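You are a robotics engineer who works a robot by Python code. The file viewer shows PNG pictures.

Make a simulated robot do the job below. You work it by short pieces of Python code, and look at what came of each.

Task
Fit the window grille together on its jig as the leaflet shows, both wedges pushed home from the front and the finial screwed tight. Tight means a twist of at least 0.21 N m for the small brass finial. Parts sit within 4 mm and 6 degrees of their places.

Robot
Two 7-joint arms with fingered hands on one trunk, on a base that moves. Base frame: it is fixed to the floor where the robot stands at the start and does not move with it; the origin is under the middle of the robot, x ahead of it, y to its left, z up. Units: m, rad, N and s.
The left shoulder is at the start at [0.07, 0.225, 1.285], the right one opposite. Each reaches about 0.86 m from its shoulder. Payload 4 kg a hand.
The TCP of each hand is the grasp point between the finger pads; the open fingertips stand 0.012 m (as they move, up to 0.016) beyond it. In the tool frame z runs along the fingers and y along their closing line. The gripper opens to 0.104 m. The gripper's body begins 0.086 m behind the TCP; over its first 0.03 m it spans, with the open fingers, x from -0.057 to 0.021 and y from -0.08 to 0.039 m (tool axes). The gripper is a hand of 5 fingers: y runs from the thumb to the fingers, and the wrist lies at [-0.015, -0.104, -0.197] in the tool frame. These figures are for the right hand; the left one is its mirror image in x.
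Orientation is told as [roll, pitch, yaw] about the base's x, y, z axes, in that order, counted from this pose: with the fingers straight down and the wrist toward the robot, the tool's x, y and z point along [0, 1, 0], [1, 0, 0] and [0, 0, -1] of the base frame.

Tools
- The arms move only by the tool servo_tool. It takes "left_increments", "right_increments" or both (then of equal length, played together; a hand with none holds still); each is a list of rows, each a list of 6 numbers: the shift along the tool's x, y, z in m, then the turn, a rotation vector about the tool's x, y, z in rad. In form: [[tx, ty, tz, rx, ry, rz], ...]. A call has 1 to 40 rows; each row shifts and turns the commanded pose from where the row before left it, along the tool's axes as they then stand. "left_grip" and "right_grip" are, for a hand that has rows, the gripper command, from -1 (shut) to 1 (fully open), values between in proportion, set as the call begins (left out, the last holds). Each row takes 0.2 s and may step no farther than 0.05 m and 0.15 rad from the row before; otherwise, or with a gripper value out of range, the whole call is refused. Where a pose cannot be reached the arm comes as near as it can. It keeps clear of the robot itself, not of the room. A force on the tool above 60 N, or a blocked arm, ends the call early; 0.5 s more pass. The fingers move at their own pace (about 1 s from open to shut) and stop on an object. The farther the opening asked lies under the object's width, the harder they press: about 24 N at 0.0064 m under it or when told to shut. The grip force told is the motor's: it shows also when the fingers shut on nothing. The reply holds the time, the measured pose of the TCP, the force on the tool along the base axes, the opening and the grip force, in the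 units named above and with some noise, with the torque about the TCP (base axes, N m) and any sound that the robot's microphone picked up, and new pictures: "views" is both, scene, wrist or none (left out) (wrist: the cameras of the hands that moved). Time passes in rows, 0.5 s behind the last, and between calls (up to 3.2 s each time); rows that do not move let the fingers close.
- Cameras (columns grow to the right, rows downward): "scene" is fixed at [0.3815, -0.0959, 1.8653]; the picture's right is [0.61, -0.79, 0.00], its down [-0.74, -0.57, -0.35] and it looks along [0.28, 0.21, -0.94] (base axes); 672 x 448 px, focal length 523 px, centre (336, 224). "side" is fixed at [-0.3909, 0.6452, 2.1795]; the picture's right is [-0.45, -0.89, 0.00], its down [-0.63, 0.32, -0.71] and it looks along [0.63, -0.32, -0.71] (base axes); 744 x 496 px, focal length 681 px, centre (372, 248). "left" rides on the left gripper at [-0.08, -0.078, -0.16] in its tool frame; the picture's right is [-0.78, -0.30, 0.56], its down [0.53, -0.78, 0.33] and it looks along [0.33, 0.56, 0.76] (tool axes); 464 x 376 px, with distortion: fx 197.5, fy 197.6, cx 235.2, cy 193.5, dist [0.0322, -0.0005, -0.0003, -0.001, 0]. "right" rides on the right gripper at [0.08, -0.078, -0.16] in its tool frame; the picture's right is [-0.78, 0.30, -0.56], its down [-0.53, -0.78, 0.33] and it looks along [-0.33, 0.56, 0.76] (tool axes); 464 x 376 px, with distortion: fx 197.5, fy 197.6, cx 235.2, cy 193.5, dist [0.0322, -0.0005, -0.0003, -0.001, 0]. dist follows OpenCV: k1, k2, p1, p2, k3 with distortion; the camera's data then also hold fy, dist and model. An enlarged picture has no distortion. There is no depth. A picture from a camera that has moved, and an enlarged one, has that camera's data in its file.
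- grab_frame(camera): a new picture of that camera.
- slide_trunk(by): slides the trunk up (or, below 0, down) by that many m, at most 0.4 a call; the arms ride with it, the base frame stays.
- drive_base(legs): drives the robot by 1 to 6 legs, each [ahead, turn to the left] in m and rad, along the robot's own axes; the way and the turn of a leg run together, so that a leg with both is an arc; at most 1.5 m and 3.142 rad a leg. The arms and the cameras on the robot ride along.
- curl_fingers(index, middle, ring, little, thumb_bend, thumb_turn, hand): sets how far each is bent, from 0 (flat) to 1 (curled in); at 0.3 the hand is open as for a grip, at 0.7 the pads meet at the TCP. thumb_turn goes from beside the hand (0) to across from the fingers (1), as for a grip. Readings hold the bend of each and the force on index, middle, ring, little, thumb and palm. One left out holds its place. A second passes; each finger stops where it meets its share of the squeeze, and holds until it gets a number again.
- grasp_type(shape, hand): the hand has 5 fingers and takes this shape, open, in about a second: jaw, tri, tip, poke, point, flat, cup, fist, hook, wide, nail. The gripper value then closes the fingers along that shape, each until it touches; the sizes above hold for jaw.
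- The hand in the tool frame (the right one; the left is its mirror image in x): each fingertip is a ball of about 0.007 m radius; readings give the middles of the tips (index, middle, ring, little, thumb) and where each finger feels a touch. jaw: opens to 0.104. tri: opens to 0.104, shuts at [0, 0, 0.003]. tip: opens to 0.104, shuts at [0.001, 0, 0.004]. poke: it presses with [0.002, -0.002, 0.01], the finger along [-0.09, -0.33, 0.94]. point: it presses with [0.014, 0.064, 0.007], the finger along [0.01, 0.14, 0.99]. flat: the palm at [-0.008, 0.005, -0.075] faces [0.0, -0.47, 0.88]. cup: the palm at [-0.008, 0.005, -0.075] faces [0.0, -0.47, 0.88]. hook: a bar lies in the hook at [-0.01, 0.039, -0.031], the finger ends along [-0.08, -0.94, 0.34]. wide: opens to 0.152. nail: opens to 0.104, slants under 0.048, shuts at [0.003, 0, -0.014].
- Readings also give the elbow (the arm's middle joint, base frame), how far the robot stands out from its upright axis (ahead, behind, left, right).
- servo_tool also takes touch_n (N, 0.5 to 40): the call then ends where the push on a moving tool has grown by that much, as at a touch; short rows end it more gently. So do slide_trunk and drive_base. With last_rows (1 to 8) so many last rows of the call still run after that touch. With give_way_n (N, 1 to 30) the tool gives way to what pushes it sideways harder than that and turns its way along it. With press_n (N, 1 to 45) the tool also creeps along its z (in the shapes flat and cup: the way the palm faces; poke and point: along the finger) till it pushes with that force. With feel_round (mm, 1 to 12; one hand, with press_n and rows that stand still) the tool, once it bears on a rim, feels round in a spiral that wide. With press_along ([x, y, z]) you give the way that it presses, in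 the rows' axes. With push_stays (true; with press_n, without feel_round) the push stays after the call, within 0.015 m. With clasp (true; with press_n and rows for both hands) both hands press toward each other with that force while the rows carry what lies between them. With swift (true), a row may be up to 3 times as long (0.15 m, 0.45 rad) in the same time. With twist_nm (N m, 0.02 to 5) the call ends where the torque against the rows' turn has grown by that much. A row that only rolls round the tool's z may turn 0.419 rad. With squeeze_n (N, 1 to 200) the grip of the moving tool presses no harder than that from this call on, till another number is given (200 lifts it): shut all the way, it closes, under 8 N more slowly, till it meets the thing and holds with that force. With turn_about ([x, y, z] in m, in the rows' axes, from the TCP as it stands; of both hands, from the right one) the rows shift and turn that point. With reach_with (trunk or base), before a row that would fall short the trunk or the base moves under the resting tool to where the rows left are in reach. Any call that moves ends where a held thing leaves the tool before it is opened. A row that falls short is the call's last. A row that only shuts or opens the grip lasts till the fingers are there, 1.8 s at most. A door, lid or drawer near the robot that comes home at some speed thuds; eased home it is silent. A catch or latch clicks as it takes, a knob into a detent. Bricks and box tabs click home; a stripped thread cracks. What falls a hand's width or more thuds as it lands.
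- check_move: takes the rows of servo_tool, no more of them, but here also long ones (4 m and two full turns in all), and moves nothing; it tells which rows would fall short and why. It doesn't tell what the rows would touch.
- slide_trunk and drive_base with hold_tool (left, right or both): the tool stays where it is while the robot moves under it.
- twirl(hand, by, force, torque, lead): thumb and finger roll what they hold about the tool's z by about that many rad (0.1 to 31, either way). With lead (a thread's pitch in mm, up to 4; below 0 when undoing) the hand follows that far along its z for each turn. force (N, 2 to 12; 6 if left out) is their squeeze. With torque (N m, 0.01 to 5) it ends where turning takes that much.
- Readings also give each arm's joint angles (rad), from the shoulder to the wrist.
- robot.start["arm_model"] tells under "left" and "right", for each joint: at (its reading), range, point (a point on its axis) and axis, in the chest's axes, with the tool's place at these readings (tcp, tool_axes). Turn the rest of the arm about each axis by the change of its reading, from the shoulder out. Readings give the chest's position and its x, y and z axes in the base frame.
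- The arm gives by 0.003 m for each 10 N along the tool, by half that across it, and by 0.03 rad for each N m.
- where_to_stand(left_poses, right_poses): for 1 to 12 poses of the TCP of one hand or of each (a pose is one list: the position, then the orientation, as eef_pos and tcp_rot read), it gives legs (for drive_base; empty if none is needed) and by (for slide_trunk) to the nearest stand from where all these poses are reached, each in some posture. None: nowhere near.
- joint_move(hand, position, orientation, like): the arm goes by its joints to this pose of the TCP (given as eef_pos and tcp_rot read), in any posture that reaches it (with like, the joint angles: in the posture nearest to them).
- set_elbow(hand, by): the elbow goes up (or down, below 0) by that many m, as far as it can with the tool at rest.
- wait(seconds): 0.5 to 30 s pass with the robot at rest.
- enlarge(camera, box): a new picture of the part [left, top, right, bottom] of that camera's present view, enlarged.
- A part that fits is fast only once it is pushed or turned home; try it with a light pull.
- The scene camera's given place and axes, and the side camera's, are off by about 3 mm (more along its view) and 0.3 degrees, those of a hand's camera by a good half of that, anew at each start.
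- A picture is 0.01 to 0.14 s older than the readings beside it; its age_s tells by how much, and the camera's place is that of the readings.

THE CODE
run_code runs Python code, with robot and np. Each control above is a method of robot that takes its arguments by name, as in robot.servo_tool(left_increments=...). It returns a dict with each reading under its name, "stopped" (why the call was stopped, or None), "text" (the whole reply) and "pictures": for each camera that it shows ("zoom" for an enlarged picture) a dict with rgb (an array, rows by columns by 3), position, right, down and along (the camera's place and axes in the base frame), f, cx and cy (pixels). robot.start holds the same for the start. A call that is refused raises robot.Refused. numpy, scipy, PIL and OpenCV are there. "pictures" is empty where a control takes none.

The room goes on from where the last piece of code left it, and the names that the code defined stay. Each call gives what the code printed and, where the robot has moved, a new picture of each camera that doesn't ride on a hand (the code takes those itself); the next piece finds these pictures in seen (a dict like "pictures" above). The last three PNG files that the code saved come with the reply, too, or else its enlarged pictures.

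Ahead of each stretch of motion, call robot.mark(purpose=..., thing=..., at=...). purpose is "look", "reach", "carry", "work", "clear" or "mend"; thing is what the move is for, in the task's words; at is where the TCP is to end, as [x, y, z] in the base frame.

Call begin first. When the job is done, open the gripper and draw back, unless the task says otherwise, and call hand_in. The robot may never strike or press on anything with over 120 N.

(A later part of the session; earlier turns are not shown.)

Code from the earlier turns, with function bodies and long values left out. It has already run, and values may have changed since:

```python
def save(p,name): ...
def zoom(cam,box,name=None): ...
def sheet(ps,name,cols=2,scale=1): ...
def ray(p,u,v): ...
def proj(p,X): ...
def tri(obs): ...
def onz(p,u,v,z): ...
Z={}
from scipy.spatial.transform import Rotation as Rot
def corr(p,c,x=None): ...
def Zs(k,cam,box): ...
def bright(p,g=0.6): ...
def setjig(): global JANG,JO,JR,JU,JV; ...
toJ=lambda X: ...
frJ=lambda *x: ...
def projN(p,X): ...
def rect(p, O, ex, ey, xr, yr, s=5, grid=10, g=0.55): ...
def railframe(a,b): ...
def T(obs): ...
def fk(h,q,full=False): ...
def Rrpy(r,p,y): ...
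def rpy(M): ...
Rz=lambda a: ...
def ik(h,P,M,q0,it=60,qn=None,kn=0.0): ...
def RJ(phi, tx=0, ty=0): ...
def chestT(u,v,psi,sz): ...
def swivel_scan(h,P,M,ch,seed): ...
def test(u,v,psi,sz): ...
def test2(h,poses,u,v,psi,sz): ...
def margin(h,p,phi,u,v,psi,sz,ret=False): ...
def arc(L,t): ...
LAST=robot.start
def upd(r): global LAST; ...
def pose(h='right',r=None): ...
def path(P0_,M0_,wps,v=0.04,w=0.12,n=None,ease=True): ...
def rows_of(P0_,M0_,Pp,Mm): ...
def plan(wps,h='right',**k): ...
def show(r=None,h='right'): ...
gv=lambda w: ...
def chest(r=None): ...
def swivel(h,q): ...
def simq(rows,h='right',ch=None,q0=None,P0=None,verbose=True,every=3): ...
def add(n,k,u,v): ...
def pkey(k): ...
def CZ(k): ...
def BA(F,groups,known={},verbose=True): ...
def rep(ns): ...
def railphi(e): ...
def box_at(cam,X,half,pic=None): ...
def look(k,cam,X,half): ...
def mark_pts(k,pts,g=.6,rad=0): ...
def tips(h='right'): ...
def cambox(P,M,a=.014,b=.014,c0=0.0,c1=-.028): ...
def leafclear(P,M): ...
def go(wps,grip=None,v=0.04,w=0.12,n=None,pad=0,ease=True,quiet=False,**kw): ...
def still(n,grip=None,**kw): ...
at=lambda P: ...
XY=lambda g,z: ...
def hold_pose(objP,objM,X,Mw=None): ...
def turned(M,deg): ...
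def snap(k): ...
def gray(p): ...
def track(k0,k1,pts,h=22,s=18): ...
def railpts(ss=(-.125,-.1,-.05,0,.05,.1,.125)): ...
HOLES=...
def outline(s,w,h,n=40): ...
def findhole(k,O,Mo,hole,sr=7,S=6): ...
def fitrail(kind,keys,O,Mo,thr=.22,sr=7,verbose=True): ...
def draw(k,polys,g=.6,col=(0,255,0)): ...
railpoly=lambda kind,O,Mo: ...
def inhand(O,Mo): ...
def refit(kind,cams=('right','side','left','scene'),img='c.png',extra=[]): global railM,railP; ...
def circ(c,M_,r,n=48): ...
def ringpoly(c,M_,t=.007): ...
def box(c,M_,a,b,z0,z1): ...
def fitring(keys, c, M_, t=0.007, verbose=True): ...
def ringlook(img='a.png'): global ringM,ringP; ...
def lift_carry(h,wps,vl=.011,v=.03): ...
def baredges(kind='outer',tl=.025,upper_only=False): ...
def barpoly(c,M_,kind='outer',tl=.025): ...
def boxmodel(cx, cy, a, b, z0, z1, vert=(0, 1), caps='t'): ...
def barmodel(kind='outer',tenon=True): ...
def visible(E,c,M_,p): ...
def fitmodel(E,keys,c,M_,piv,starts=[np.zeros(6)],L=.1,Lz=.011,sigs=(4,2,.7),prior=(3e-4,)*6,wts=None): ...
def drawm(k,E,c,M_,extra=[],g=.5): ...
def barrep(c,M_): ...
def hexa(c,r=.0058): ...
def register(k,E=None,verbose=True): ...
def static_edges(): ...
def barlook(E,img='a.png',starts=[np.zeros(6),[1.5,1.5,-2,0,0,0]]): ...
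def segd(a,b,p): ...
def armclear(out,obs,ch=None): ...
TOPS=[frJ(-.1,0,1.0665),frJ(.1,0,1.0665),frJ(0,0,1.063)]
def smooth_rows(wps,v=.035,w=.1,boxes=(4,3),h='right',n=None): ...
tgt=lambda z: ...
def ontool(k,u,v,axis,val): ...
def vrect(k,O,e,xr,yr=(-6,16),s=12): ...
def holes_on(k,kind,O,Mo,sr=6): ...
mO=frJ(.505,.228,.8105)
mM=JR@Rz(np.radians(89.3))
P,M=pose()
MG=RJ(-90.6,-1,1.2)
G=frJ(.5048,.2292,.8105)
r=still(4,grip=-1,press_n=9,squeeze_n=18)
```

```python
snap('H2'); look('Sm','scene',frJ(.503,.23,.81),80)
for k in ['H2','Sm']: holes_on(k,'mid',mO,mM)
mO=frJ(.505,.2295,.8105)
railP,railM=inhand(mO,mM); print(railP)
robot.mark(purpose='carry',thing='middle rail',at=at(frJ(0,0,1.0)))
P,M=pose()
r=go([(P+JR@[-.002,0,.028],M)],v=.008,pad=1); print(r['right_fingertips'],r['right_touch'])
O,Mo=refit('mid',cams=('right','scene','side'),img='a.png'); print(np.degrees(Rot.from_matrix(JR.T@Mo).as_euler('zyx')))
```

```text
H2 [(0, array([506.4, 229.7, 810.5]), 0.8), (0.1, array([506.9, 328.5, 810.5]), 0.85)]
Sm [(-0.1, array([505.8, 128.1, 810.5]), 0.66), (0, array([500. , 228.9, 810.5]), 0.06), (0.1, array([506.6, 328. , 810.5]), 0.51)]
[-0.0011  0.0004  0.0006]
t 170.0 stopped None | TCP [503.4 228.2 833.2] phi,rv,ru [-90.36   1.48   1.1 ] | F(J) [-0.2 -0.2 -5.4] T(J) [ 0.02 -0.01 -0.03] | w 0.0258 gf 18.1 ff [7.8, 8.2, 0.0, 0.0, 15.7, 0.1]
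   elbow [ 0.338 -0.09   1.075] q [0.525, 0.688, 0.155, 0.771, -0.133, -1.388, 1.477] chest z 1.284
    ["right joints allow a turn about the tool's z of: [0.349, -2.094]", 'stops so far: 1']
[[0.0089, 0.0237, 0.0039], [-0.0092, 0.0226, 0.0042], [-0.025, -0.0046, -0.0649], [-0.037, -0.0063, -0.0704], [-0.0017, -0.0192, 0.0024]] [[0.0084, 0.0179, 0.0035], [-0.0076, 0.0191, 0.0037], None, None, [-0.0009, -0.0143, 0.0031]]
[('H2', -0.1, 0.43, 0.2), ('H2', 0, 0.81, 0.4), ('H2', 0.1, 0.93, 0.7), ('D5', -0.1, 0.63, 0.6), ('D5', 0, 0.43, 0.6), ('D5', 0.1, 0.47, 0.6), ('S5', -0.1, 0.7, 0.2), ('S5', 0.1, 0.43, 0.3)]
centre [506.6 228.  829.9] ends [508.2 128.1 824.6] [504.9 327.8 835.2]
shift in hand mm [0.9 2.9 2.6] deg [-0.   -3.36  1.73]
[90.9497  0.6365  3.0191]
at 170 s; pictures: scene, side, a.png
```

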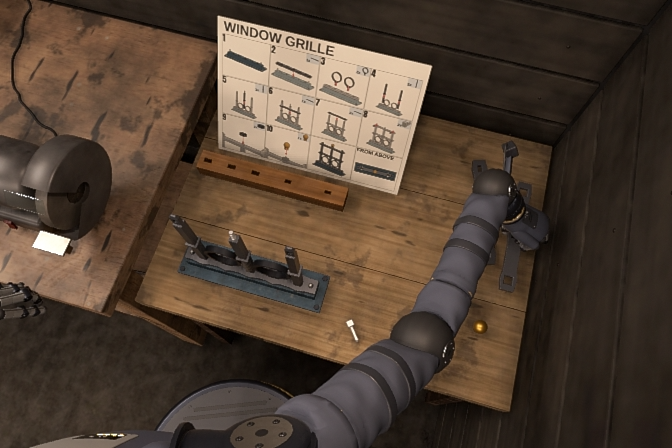

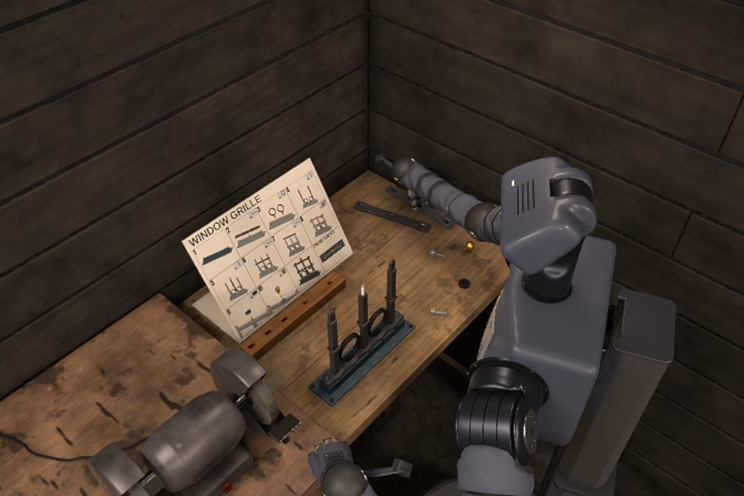

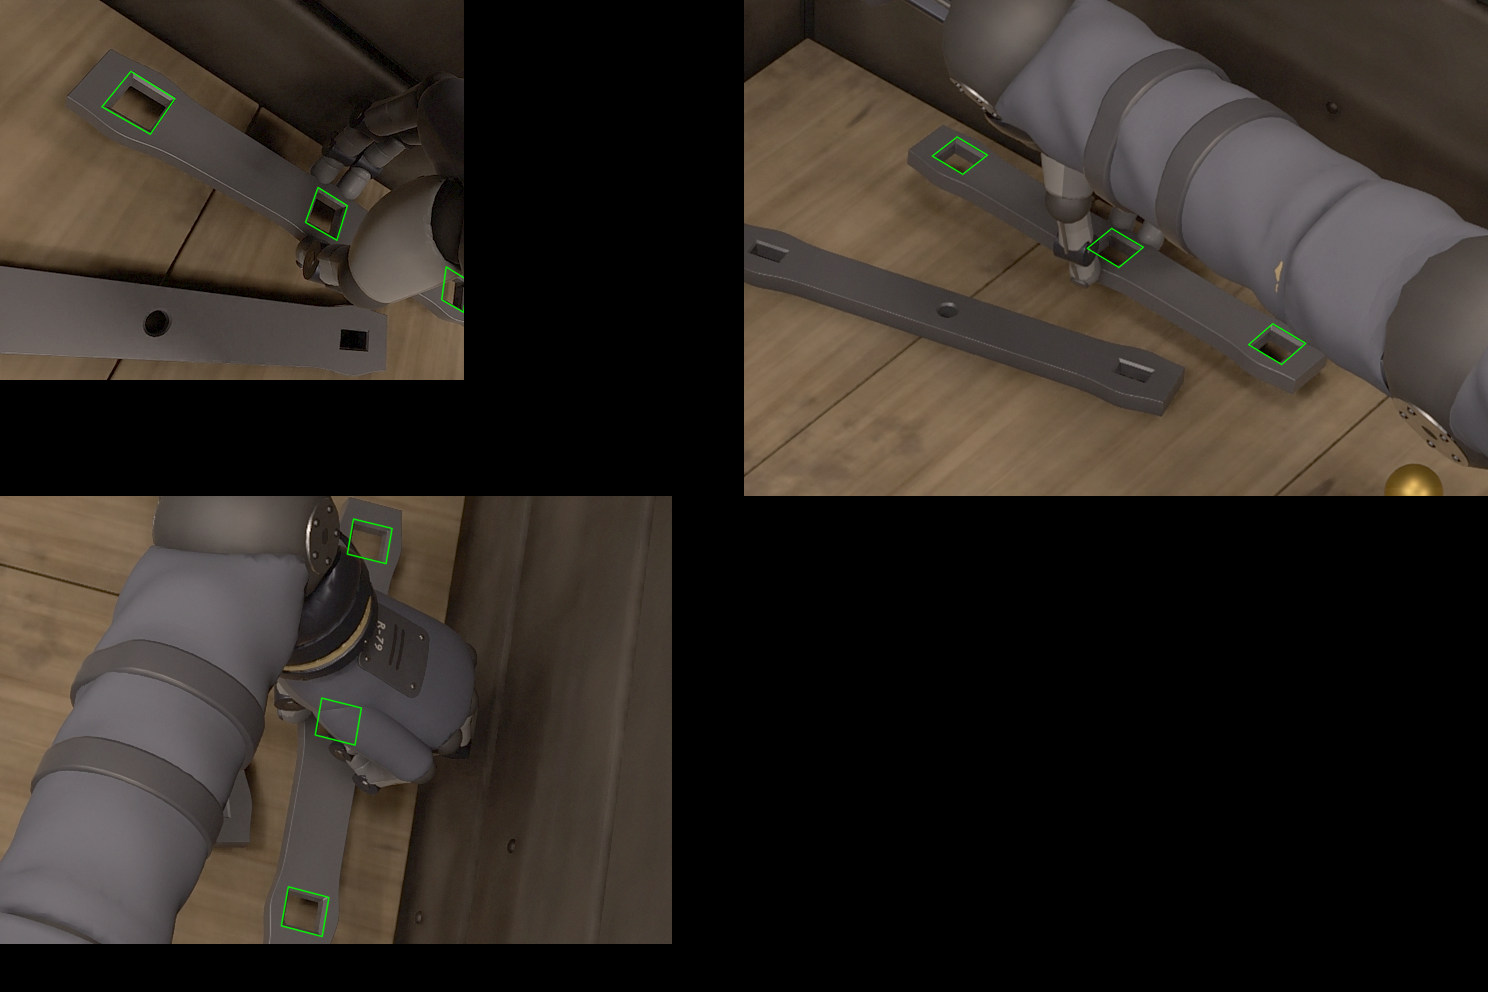

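```python
P,M=pose()
look('D9','side',P,12); look('R9','right',P+M@[0,0.003,.003],36); look('L9','left',P,14)
sheet([bright(Z[k],.45) for k in ['D9','R9']],'a.png',cols=2,scale=1.3)
for k in ['H2','D5','S5']: 
    for dz in (0,.0025): holes_on(k,'mid',O+[0,0,dz],Mo)
```

```text
H2 [(-0.1, array([508.2, 128.1, 824.6]), 0.44), (0, array([506.9, 227.5, 829.9]), 0.81), (0.1, array([505.4, 327.3, 835.2]), 0.94)]
H2 [(0, array([505.7, 229. , 832.5]), 0.79), (0.1, array([504.3, 327. , 837.7]), 0.86)]
D5 [(-0.1, array([507.9, 128.6, 824.7]), 0.63), (0, array([505.9, 228.3, 829.9]), 0.43), (0.1, array([504.3, 328. , 835.2]), 0.47)]
D5 [(-0.1, array([505.6, 127.1, 827.1]), 0.62), (0, array([503.8, 226.6, 832.4]), 0.43), (0.1, array([502. , 326.1, 837.6]), 0.47)]
S5 [(-0.1, array([508.1, 128.3, 824.6]), 0.69), (0, array([501.4, 221.9, 829.6]), 0.11), (0.1, array([504.9, 327.5, 835.2]), 0.42)]
S5 [(-0.1, array([507.4, 127.6, 827.1]), 0.7), (0, array([500.7, 221.9, 832.2]), 0.1), (0.1, array([504.3, 326.2, 837.6]), 0.43)]
at 170 s; pictures: a.png
```

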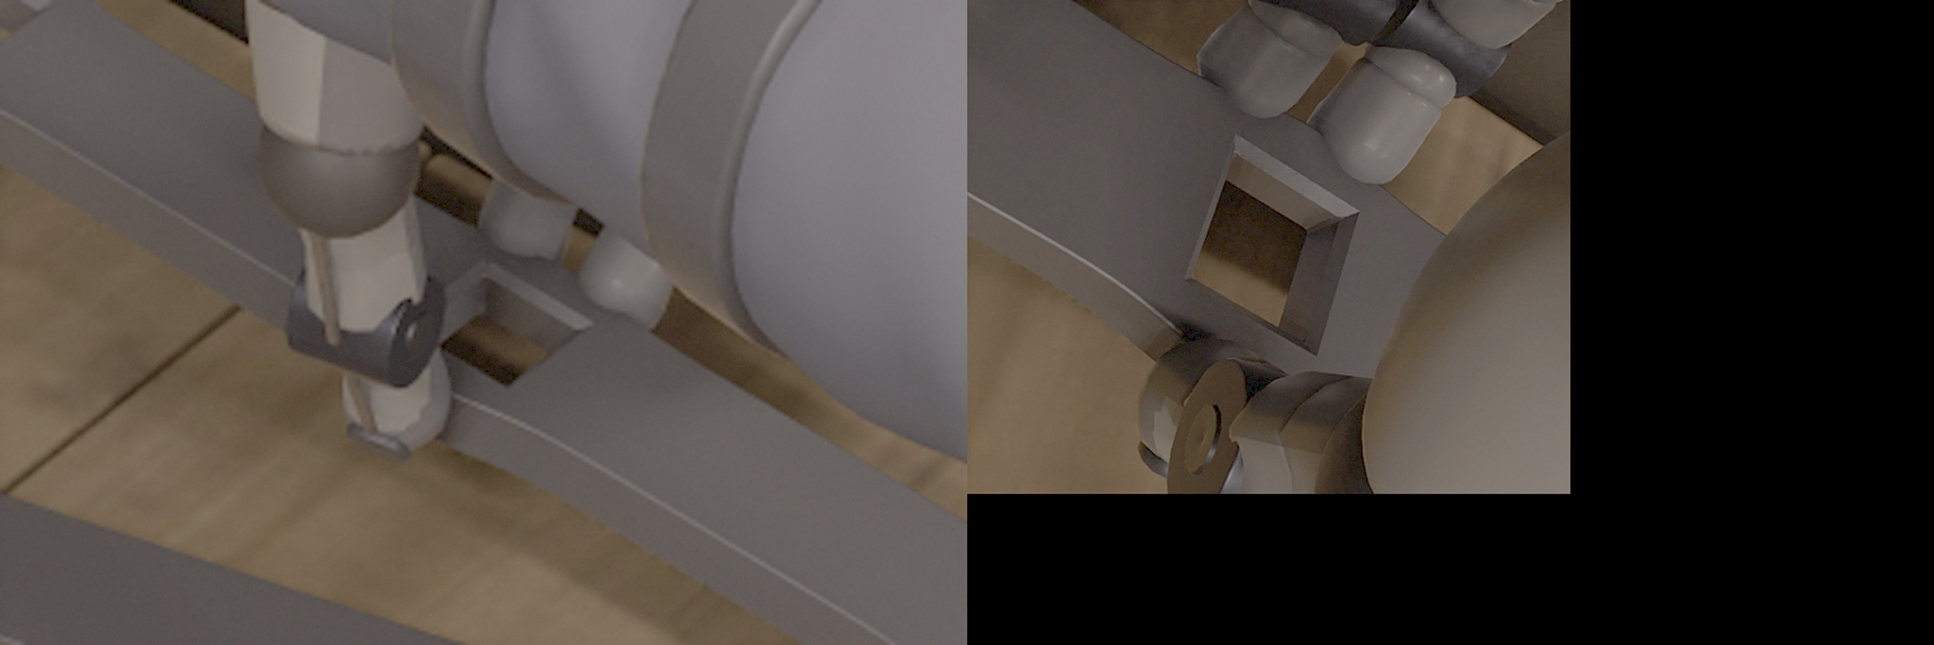

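```python
O=frJ(.5057,.2288,.8325); railP,railM=inhand(O,Mo); print(railP, np.degrees(Rot.from_matrix(railM).as_euler('zyx')))
MW=JR@Rz(np.pi)
PT,MT=hold_pose(railP,railM,frJ(.0004,.0003,1.085),MW); print(toJ(PT))
P,M=pose(); ch0=chest()
A=frJ(.33,.11,.965); MA=turned(MT,-58)
rows=smooth_rows([(P+JR@[-.05,-.02,.04],turned(MT,-88)),(A,MA)],v=.03,w=.07,boxes=(3,)); print(len(rows)); out=simq(rows)
ch1=(ch0[0]+[0,0,.13],ch0[1]); A1=A+[0,0,.13]
w2=[(PT+JR@[.06,.012,.018],turned(MT,-6)),(PT+JR@[.008,0,.015],MT),(PT,MT)]
Pp,Mm=path(A1,MA,w2,v=.03,w=.09); o2=simq(rows_of(A1,MA,Pp,Mm),ch=ch1,q0=out[-1][0],P0=(A1,MA)); print(armclear(o2,TOPS,ch1))
print(min(leafclear(p,m) for p,m in zip(Pp,Mm)),leafclear(A,MA))
H0=Z['H2']
```

```text
[0.0006 0.0024 0.0007] [  1.3273  -1.9267 179.1657]
[ 0.0009 -0.0021  1.0857]
12
   0 tcp [0.496 0.226 0.839] elb [ 0.338 -0.095  1.07 ] umax 0.404 sw 31 q [ 0.5   0.68  0.16  0.84 -0.13 -1.44  1.47] err 0.0
   3 tcp [0.44  0.201 0.883] elb [ 0.341 -0.123  1.047] umax 0.431 sw 32 q [ 0.37  0.65  0.17  1.22 -0.11 -1.71  1.43] err 0.0
   6 tcp [0.387 0.166 0.924] elb [ 0.354 -0.159  1.032] umax 0.457 sw 35 q [ 0.21  0.65  0.18  1.61 -0.05 -1.87  1.33] err 0.0
   9 tcp [0.343 0.125 0.956] elb [ 0.367 -0.188  1.026] umax 0.475 sw 37 q [ 0.09  0.65  0.2   1.92  0.01 -1.97  1.24] err 0.0
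   11 tcp [0.33  0.11  0.965] elb [ 0.371 -0.197  1.025] umax 0.48 sw 38 q [ 0.05  0.65  0.2   2.01  0.03 -1.99  1.21] err 0.0001
   0 tcp [0.323 0.106 1.096] elb [ 0.371 -0.199  1.154] umax 0.479 sw 38 q [ 0.04  0.65  0.2   2.04  0.03 -1.99  1.2 ] err 0.0001
   3 tcp [0.257 0.076 1.101] elb [ 0.387 -0.203  1.164] umax 0.47 sw 44 q [ 0.    0.71  0.03  2.22  0.13 -2.01  1.26] err 0.0001
   6 tcp [0.181 0.047 1.103] elb [ 0.391 -0.177  1.179] umax 0.443 sw 50 q [ 0.1   0.78 -0.26  2.35  0.19 -2.01  1.34] err 0.0
   9 tcp [0.102 0.022 1.104] elb [ 0.365 -0.137  1.183] umax 0.394 sw 51 q [ 0.3   0.76 -0.6   2.39  0.2  -2.01  1.36] err 0.0
   12 tcp [ 0.018 -0.001  1.102] elb [ 0.312 -0.087  1.192] umax 0.322 sw 53 q [ 0.57  0.66 -0.95  2.34  0.24 -2.01  1.42] err 0.0
   14 tcp [ 0.001 -0.002  1.086] elb [ 0.301 -0.089  1.185] umax 0.309 sw 53 q [ 0.57  0.62 -1.    2.29  0.19 -1.97  1.42] err 0.0
[np.float64(0.264), np.float64(0.201), np.float64(0.235)]
0.3090253419475615 0.2393992560716827
at 170 s; pictures: none, as the robot has not moved
```

```python
print(LAST['trunk travel'] if 'trunk travel' in LAST else [l for l in LAST['text'].split('\n') if 'trunk' in l])
for dz in (.18,.22):
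    A=frJ(.36,.13,1.10-dz); MA=turned(MT,-62)
    rows=smooth_rows([(P+JR@[-.04,-.02,.025],turned(MT,-88)),(A,MA)],v=.03,w=.07,boxes=(3,)); print(dz,len(rows)); out=simq(rows,every=5)
    ch1=(ch0[0]+[0,0,dz],ch0[1]); A1=A+[0,0,dz]
    Pp,Mm=path(A1,MA,w2+[(PT-[0,0,.1],MT)],v=.03,w=.09); o2=simq(rows_of(A1,MA,Pp,Mm),ch=ch1,q0=out[-1][0],P0=(A1,MA)); print(armclear(o2,TOPS,ch1))
```

```text
['trunk travel left (down, up): [-0.779, 0.161]']
0.18 11
   0 tcp [0.496 0.225 0.838] elb [ 0.338 -0.095  1.069] umax 0.404 sw 31 q [ 0.5   0.68  0.16  0.84 -0.13 -1.43  1.48] err 0.0
   5 tcp [0.411 0.174 0.89 ] elb [ 0.352 -0.158  1.031] umax 0.451 sw 35 q [ 0.21  0.64  0.19  1.47 -0.07 -1.76  1.37] err 0.0
   10 tcp [0.36 0.13 0.92] elb [ 0.37  -0.202  1.022] umax 0.474 sw 39 q [ 0.03  0.64  0.21  1.84  0.01 -1.84  1.26] err 0.0001
   0 tcp [0.352 0.126 1.1  ] elb [ 0.37  -0.206  1.201] umax 0.474 sw 39 q [ 0.02  0.64  0.2   1.87  0.01 -1.84  1.25] err 0.0
   3 tcp [0.282 0.09  1.102] elb [ 0.368 -0.229  1.192] umax 0.469 sw 40 q [-0.06  0.6   0.1   2.08  0.01 -1.86  1.21] err 0.0
   6 tcp [0.202 0.056 1.103] elb [ 0.358 -0.235  1.185] umax 0.447 sw 38 q [-0.07  0.57 -0.09  2.24 -0.03 -1.86  1.16] err 0.0
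   9 tcp [0.121 0.028 1.104] elb [ 0.335 -0.225  1.175] umax 0.406 sw 34 q [ 0.    0.52 -0.33  2.3  -0.09 -1.86  1.09] err 0.0
   12 tcp [0.035 0.003 1.103] elb [ 0.291 -0.207  1.162] umax 0.344 sw 29 q [ 0.12  0.42 -0.56  2.28 -0.16 -1.86  1.01] err 0.0
   15 tcp [ 0.001 -0.002  1.046] elb [ 0.281 -0.22   1.156] umax 0.317 sw 26 q [ 0.09  0.38 -0.67  2.12 -0.22 -1.68  1.06] err 0.0
   18 tcp [ 0.001 -0.002  0.986] elb [ 0.287 -0.234  1.154] umax 0.316 sw 27 q [ 0.04  0.38 -0.69  1.96 -0.27 -1.5   1.14] err 0.0
[np.float64(0.19), np.float64(0.175), np.float64(0.16)]
0.22 11
   0 tcp [0.496 0.225 0.838] elb [ 0.338 -0.095  1.069] umax 0.404 sw 31 q [ 0.5   0.68  0.16  0.84 -0.13 -1.44  1.47] err 0.0
   5 tcp [0.411 0.174 0.872] elb [ 0.348 -0.161  1.028] umax 0.446 sw 35 q [ 0.21  0.63  0.18  1.43 -0.07 -1.72  1.39] err 0.0
   10 tcp [0.36 0.13 0.88] elb [ 0.364 -0.213  1.015] umax 0.466 sw 39 q [-0.    0.61  0.18  1.76 -0.02 -1.74  1.3 ] err 0.0001
   0 tcp [0.352 0.126 1.1  ] elb [ 0.365 -0.217  1.234] umax 0.467 sw 40 q [-0.02  0.6   0.17  1.79 -0.02 -1.74  1.29] err 0.0
   3 tcp [0.282 0.09  1.102] elb [ 0.365 -0.244  1.227] umax 0.462 sw 40 q [-0.11  0.57  0.07  2.01 -0.03 -1.74  1.25] err 0.0
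   6 tcp [0.202 0.056 1.103] elb [ 0.357 -0.253  1.22 ] umax 0.442 sw 38 q [-0.12  0.55 -0.11  2.16 -0.08 -1.74  1.19] err 0.0
   9 tcp [0.121 0.028 1.104] elb [ 0.336 -0.247  1.211] umax 0.403 sw 33 q [-0.07  0.5  -0.34  2.22 -0.14 -1.72  1.11] err 0.0
   12 tcp [0.035 0.003 1.103] elb [ 0.296 -0.231  1.197] umax 0.346 sw 27 q [ 0.04  0.41 -0.56  2.2  -0.21 -1.72  1.03] err 0.0
   15 tcp [ 0.001 -0.002  1.046] elb [ 0.281 -0.24   1.191] umax 0.317 sw 24 q [ 0.03  0.36 -0.65  2.02 -0.27 -1.55  1.08] err 0.0
   18 tcp [ 0.001 -0.002  0.986] elb [ 0.281 -0.25   1.189] umax 0.31 sw 24 q [ 0.    0.35 -0.68  1.84 -0.32 -1.38  1.16] err 0.0
[np.float64(0.19), np.float64(0.18), np.float64(0.16)]
at 170 s; pictures: none, as the robot has not moved
```

```python
A=frJ(.36,.13,.944); MA=turned(MT,-62)
rows=smooth_rows([(P+JR@[-.04,-.02,.03],turned(MT,-88)),(A,MA)],v=.03,w=.07,boxes=(3,))
r=upd(robot.servo_tool(right_increments=rows)); show(r); print(r['right_touch'])
def holepix(k,Oh=None):
    P,M=pose(); o=[]
    for hl_ in HOLES[KIND]:
        f=findhole(k,P+M@railP,M@railM,hl_,4)
        if f: o.append((hl_[0],((M@railM).T@(f[0]-P-M@railP-M@railM@[hl_[0],0,0])*1000).round(1),round(float(f[1]),2)))
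    print(o); return o
KIND='mid'; snap('H2'); o=holepix('H2')
assert r['stopped'] is None and r['right_width']>.02
r=upd(robot.slide_trunk(by=.155)); show(r); snap('H2'); o=holepix('H2'); print(r['right_touch'])
```

```text
t 172.6 stopped None | TCP [359.5 132.5 945.5] phi,rv,ru [-63.56  -0.2   -1.95] | F(J) [-0.4  0.5 -4.8] T(J) [ 0.03 -0.    0.01] | w 0.0263 gf 18.1 ff [7.8, 9.4, 0.0, 0.1, 16.8, 0.0]
   elbow [ 0.369 -0.194  1.025] q [0.066, 0.653, 0.227, 1.869, 0.012, -1.904, 1.225] chest z 1.2847
    ["right joints allow a turn about the tool's z of: [0.175, -4.363]", 'stops so far: 1']
[[0.0077, 0.0185, 0.0043], [-0.0084, 0.0187, 0.0038], None, None, [-0.0002, -0.0143, 0.0035]]
[(0, array([-0.5,  0.7,  0. ]), 0.66), (0.1, array([-2.7,  0.3,  0. ]), 0.64)]
t 175.1 stopped None | TCP [ 359.5  131.6 1098.9] phi,rv,ru [-63.56  -0.15  -2.1 ] | F(J) [-0.2 -0.3 -4.4] T(J) [ 0.03  0.05 -0.02] | w 0.0267 gf 17.8 ff [7.9, 8.8, 0.0, 0.1, 16.5, 0.1]
   elbow [ 0.371 -0.192  1.181] q [0.065, 0.661, 0.222, 1.868, 0.021, -1.906, 1.232] chest z 1.4392
    ['stops so far: 1']
[(0, array([-1.2,  0.8,  0. ]), 0.67), (0.1, array([-3. ,  3.2, -0. ]), 0.67)]
[[0.0081, 0.0179, 0.0041], [-0.0076, 0.0193, 0.004], None, None, [-0.0004, -0.0133, 0.0028]]
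at 175 s; pictures: scene, side, 736_zoom.png, 738_zoom.png
```

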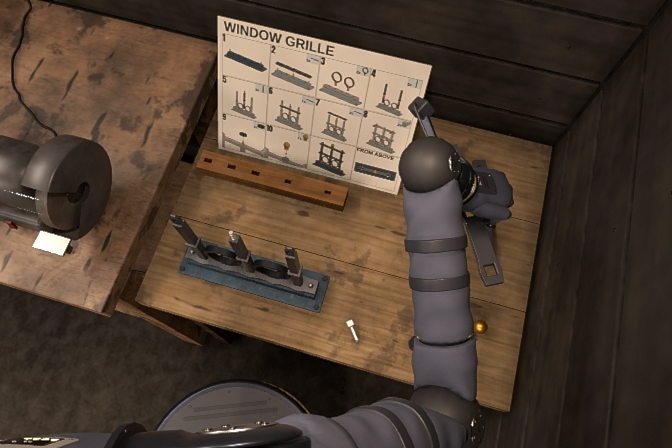

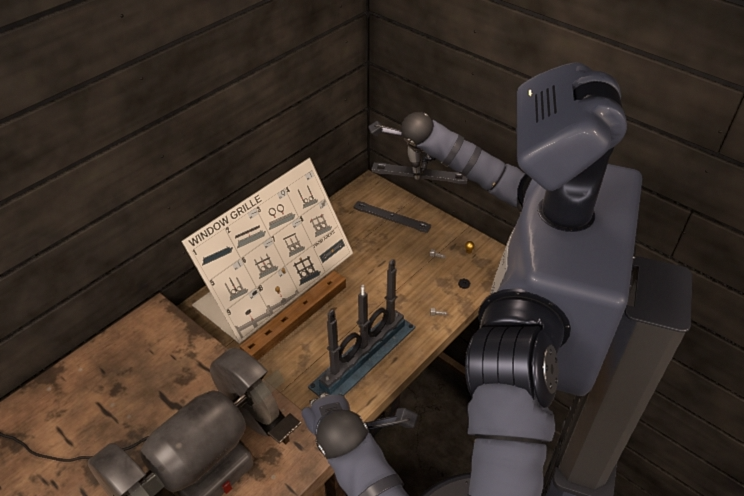

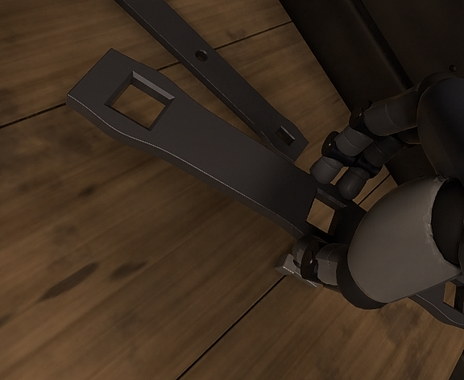

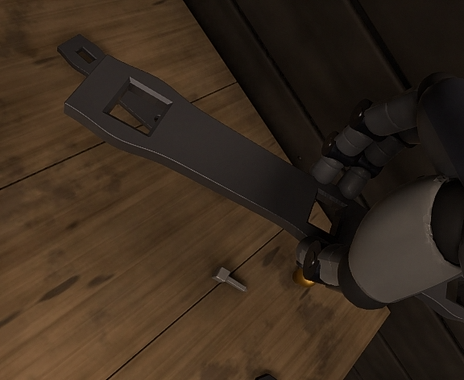

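```python
def railmodel(kind):
    cs=(-.1,0,.1) if kind=='mid' else (-.1,.1)
    hw=lambda s:.0141+sum(.0026*np.exp(-((s-c_)/.0125)**2) for c_ in cs)
    S=np.r_[np.linspace(-.121,.121,45)]; E=[]
    for sg in (-1,1):
        for a,b in zip(S[:-1],S[1:]):
            E.append(([a,sg*(hw(a)-.0003),-.0003],[b,sg*(hw(b)-.0003),-.0003],[0,0,1],[0,sg,0]))
            E.append(([a,sg*hw(a),-.0097],[b,sg*hw(b),-.0097],[0,sg,0],[0,sg,0]))
        e=sg*.121
        E.append(([e,-.014,0],[e,.014,0],[0,0,1],[sg,0,0])); E.append(([e,-.014,-.01],[e,.014,-.01],[sg,0,0],[sg,0,0]))
        for s2 in(-1,1): E.append(([e,s2*.014,-.01],[e,s2*.014,0],[sg,0,0],[0,s2,0]))
    for h in HOLES[kind]:
        o=outline(*h,n=13)
        for a,b in zip(o[:-1],o[1:]): E.append((list(a),list(b),[0,0,1],[0,0,1]))
    return E
ER={k:railmodel(k) for k in ('mid','top')}
def raillook(img='a.png',cams=('right','side','left','scene'),extra=[],reg=False):
    global railP,railM
    P,M=pose(); O,Mo=P+M@railP,M@railM; ks=[]
    if 'right' in cams: snap('H2'); ks.append('H2')
    if 'side' in cams: look('D5','side',O,66); ks.append('D5')
    if 'left' in cams: look('L5','left',O,80); ks.append('L5')
    if 'scene' in cams: look('S5','scene',O,85); ks.append('S5')
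    O,Mo,f=fitmodel(ER[KIND],ks,O,Mo,[0,0,0],starts=[np.zeros(6),[0,0,0,0,3,0],[0,0,0,0,-3,0]],L=.1,Lz=.1,sigs=(3,1.5,.7),prior=(3e-4,3e-4,3e-4,1e-4,1e-4,1e-4))
    p2,m2=inhand(O,Mo); print(round(f,2),'in hand',(p2*1000).round(1),'shift',((p2-railP)*1000).round(1),'deg',np.degrees(Rot.from_matrix(railM.T@m2).as_rotvec()).round(2)); railP,railM=p2,m2
    print('centre',(toJ(O)*1000).round(1),'holes',(toJ(O+Mo[:,0]*.1)*1000).round(1),(toJ(O-Mo[:,0]*.1)*1000).round(1),'roll',np.degrees(np.arcsin(Mo[2,1])).round(1))
    if img: sheet([drawm(k,ER[KIND],O,Mo,extra,.5) for k in ks],img)
    return O,Mo
O,Mo=raillook()
```

```text
-1.32 in hand [-1.9  2.7  3.8] shift [-2.4  0.3  3.1] deg [-0.66  1.32  0.61]
centre [ 362.8  131.  1095.1] holes [ 315.2  219.  1092.8] [ 410.3   43.1 1097.5] roll -0.7
at 175 s; pictures: a.png
```

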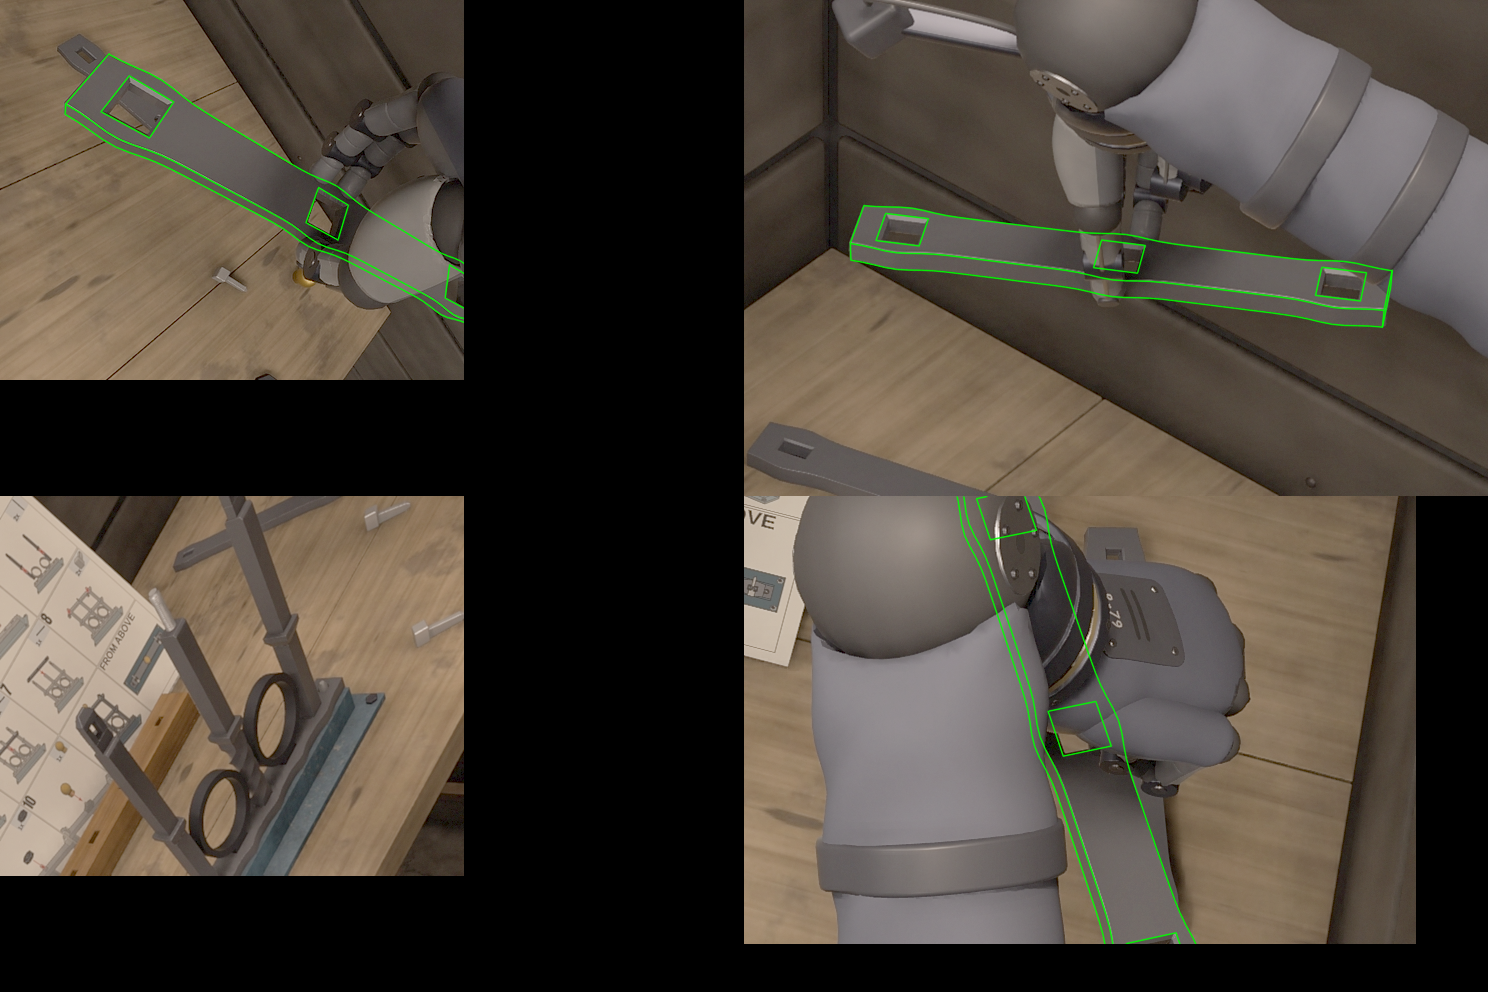

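```python
railP=np.array([-.001,.002,.002])
PT,MT=hold_pose(railP,railM,frJ(.0004,.0003,1.087),MW); print(toJ(PT))
rows=smooth_rows([(PT+JR@[.06,.012,.016],turned(MT,-6)),(PT+JR@[.008,0,.012],MT),(PT,MT)],v=.03,w=.09,boxes=(3,2)); print(len(rows)); out=simq(rows,every=5)
r=upd(robot.servo_tool(right_increments=rows+[[0.]*6])); show(r); print(r['right_touch'])
O,Mo=raillook()
```

```text
[-0.0007 -0.0016  1.089 ]
17
   0 tcp [0.355 0.129 1.099] elb [ 0.371 -0.194  1.182] umax 0.476 sw 38 q [ 0.06  0.66  0.22  1.88  0.02 -1.9   1.23] err 0.0
   5 tcp [0.245 0.075 1.104] elb [ 0.363 -0.221  1.167] umax 0.465 sw 39 q [-0.03  0.6   0.04  2.2   0.03 -1.94  1.17] err 0.0
   10 tcp [0.114 0.027 1.105] elb [ 0.328 -0.208  1.152] umax 0.406 sw 34 q [ 0.06  0.52 -0.32  2.35 -0.04 -1.94  1.08] err 0.0
   15 tcp [ 0.002 -0.001  1.091] elb [ 0.266 -0.189  1.137] umax 0.317 sw 27 q [ 0.2   0.37 -0.62  2.26 -0.13 -1.9   1.02] err 0.0
   16 tcp [-0.001 -0.002  1.089] elb [ 0.264 -0.19   1.136] umax 0.314 sw 27 q [ 0.2   0.37 -0.63  2.25 -0.14 -1.9   1.02] err 0.0
t 179.5 stopped None | TCP [  -0.1   -3.8 1091.8] phi,rv,ru [-1.98 -0.47 -1.45] | F(J) [ 0.6 -0.1 -5. ] T(J) [-0.    0.02 -0.01] | w 0.0264 gf 17.7 ff [8.0, 8.8, 0.0, 0.0, 16.3, 0.1]
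   elbow [ 0.264 -0.19   1.136] q [0.195, 0.367, -0.632, 2.265, -0.143, -1.901, 1.016] chest z 1.4399
    ["right joints allow a turn about the tool's z of: [0.524, -4.712]", 'stops so far: 1']
[[0.0075, 0.0182, 0.0038], [-0.0078, 0.019, 0.0034], None, None, [-0.0011, -0.0137, 0.0039]]
-1.79 in hand [-1.4  2.3  4.9] shift [-0.4  0.3  2.9] deg [-0.03  0.01  0.02]
centre [   1.4   -1.6 1086.9] holes [ -98.6   -1.5 1087.1] [ 101.4   -1.6 1086.7] roll -0.1
at 180 s; pictures: scene, side, a.png
```

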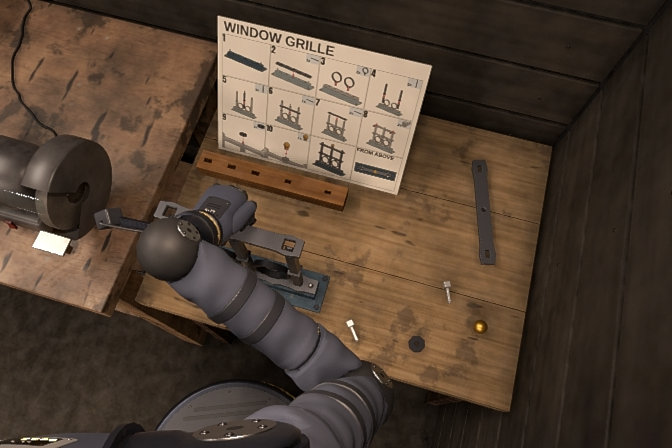

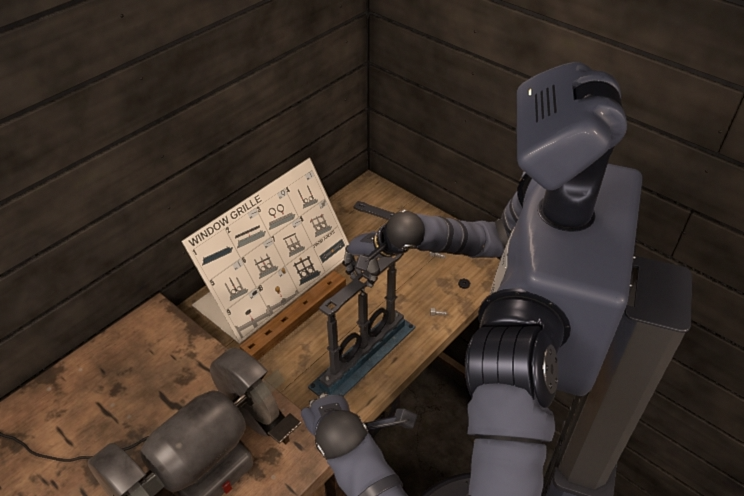

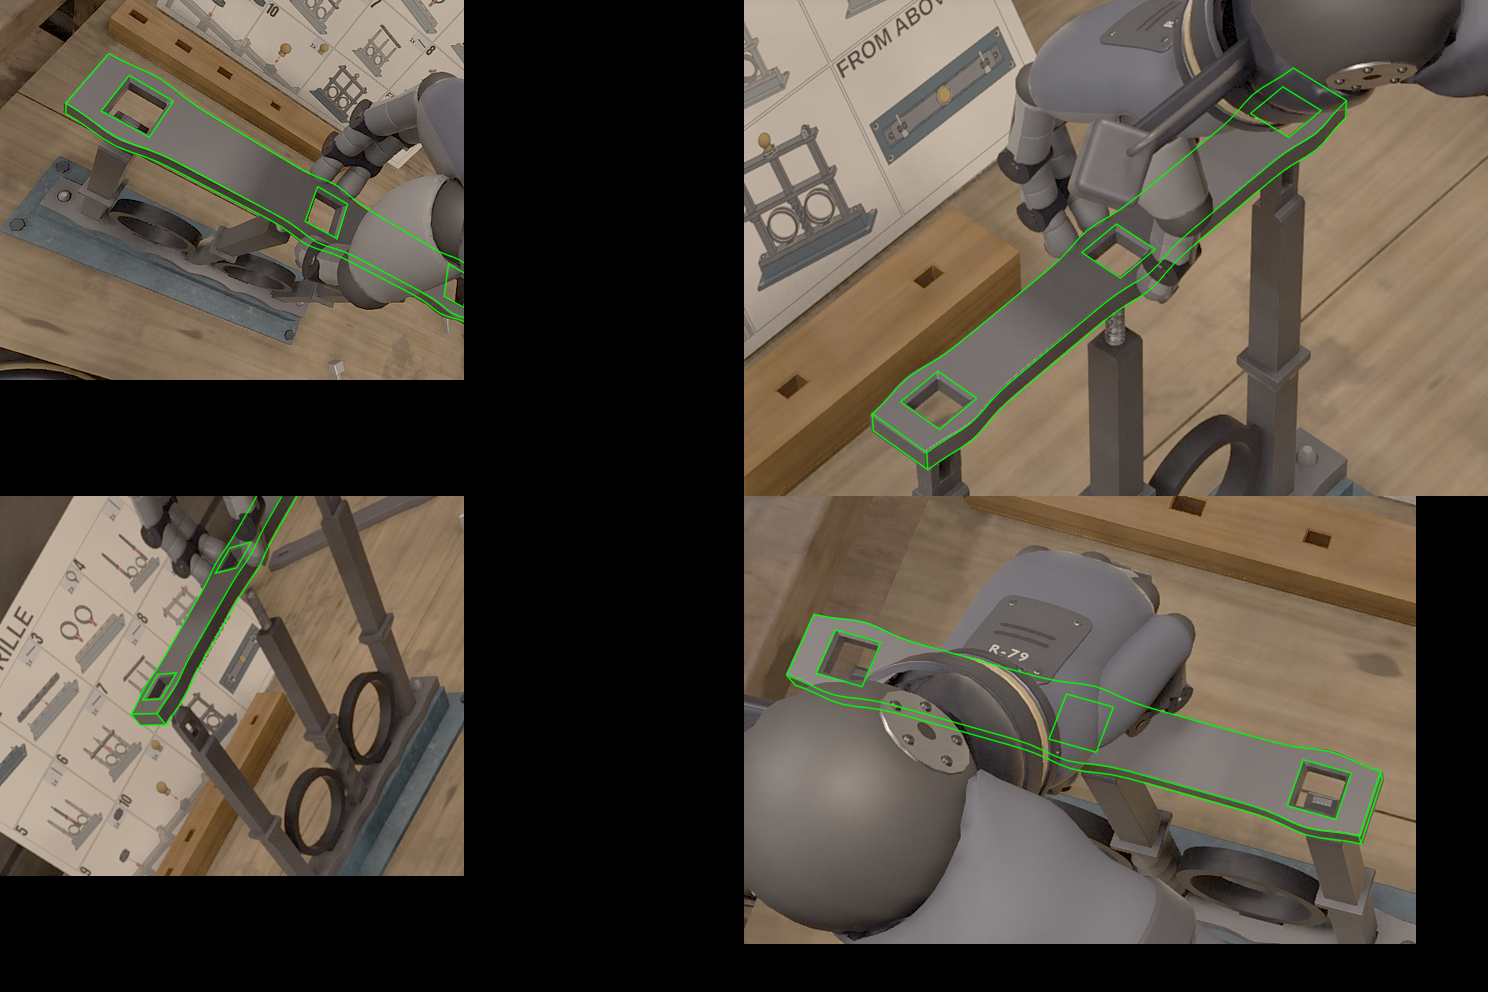

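```python
def topmodel(kind):
    E=boxmodel(0,0,.0078,.0078,.098,.1895,caps='t')+boxmodel(0,0,.0116,.0116,.0885,.0935,caps='tb')
    if kind=='outer': E+=boxmodel(0,0,.0078,.0078,0,.07,caps='b')+boxmodel(0,0,.0078,.0039,.192,.216,caps='')
    else: E+=boxmodel(0,0,.0078,.0078,0,.008,caps='b')
    return E
ET={k:topmodel(k) for k in('outer','centre')}
BAR={}; ims=[]
for nm,u_,kd in (('L',-.0996,'outer'),('C',.0004,'centre'),('R',.1004,'outer')):
    b=frJ(u_,.0003,.845); look('D'+nm,'side',b+[0,0,.13],50); look('L'+nm,'left',b+[0,0,.13],50); look('R'+nm,'right',b+[0,0,.14],40)
    ks=['D'+nm,'L'+nm]
    b2,m2,f=fitmodel(ET[kd],ks,b,JR.copy(),[0,0,.1],prior=(1e-3,1e-3,3e-3,1e-3,1e-3,1e-3)); print(nm,round(f,2),end=' '); barrep(b2,m2); BAR[nm]=(b2,m2)
    ims+=[drawm(k,ET[kd],b2,m2,[],.5) for k in ks+['R'+nm]]
sheet(ims,'a.png',cols=3,scale=.8)
```

```text
L -1.04 base [-96.9   2.1 843.6] tip [-96.7   2.3 817.6] shoulder [ -98.6    0.2 1033.6] rot(u,v,z) [ 0.58 -0.5  -1.89]
C -0.86 base [  1.1   0.5 845.6] tip [  1.2   0.7 819.6] shoulder [   0.5   -0.7 1035.6] rot(u,v,z) [ 0.38 -0.18  1.57]
R -0.83 base [102.4   1.2 845.7] tip [102.8   1.5 819.7] shoulder [  99.6   -1.3 1035.6] rot(u,v,z) [ 0.75 -0.86  2.42]
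at 180 s; pictures: a.png
```

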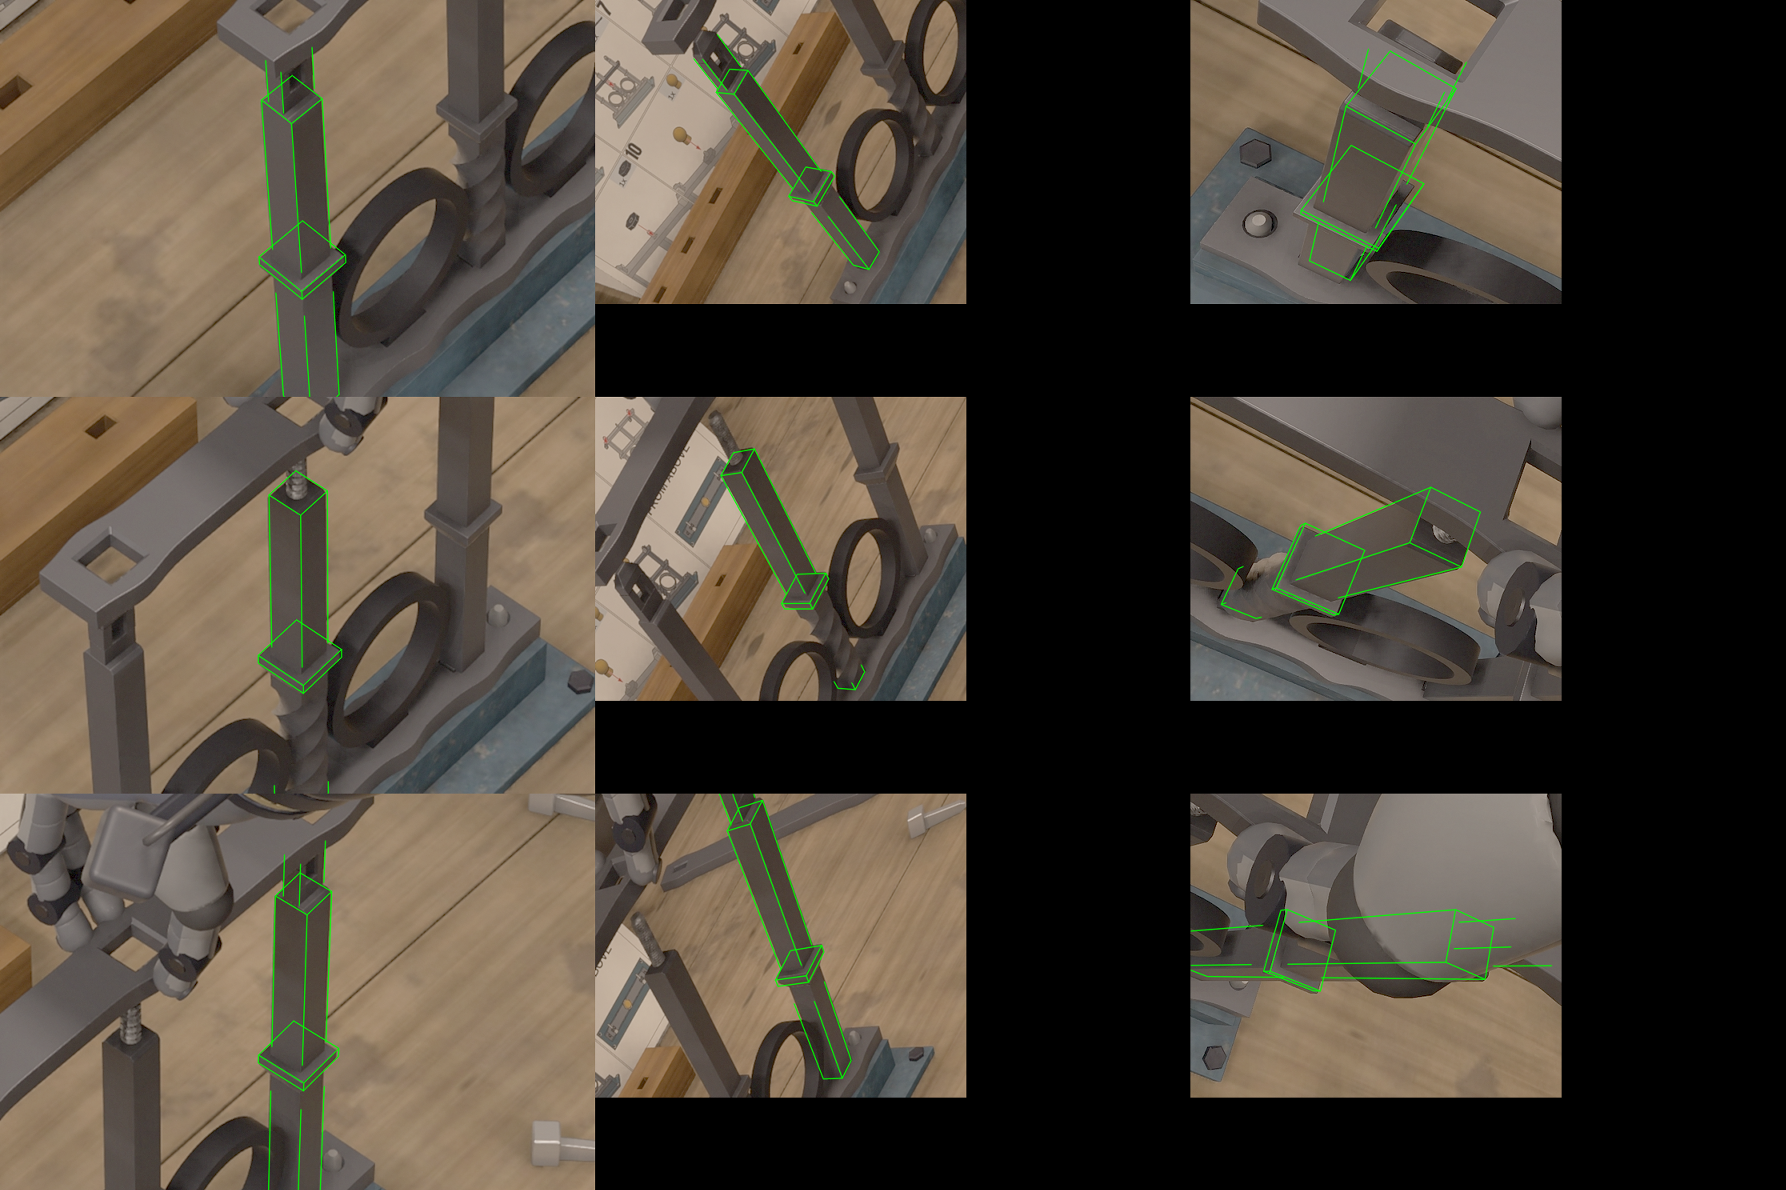

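```python
ims=[]
for u_ in (-.0996,.1004):
    look('Sq','scene',frJ(u_,0,1.075),12)
    for z in (1.0665,1.0869): ims.append(rect(CZ('Sq'),frJ(u_,0,z),JU,JV,(-20,20),(-20,20),s=10,grid=5,g=.45))
look('Rq','right',frJ(-.1,0,1.075),30)
for z in (1.0665,1.0869): ims.append(rect(CZ('Rq'),frJ(-.0996,0,z),JU,JV,(-20,20),(-20,20),s=10,grid=5,g=.45))
sheet(ims,'a.png',cols=4)
```

```text
at 180 s; pictures: a.png
```

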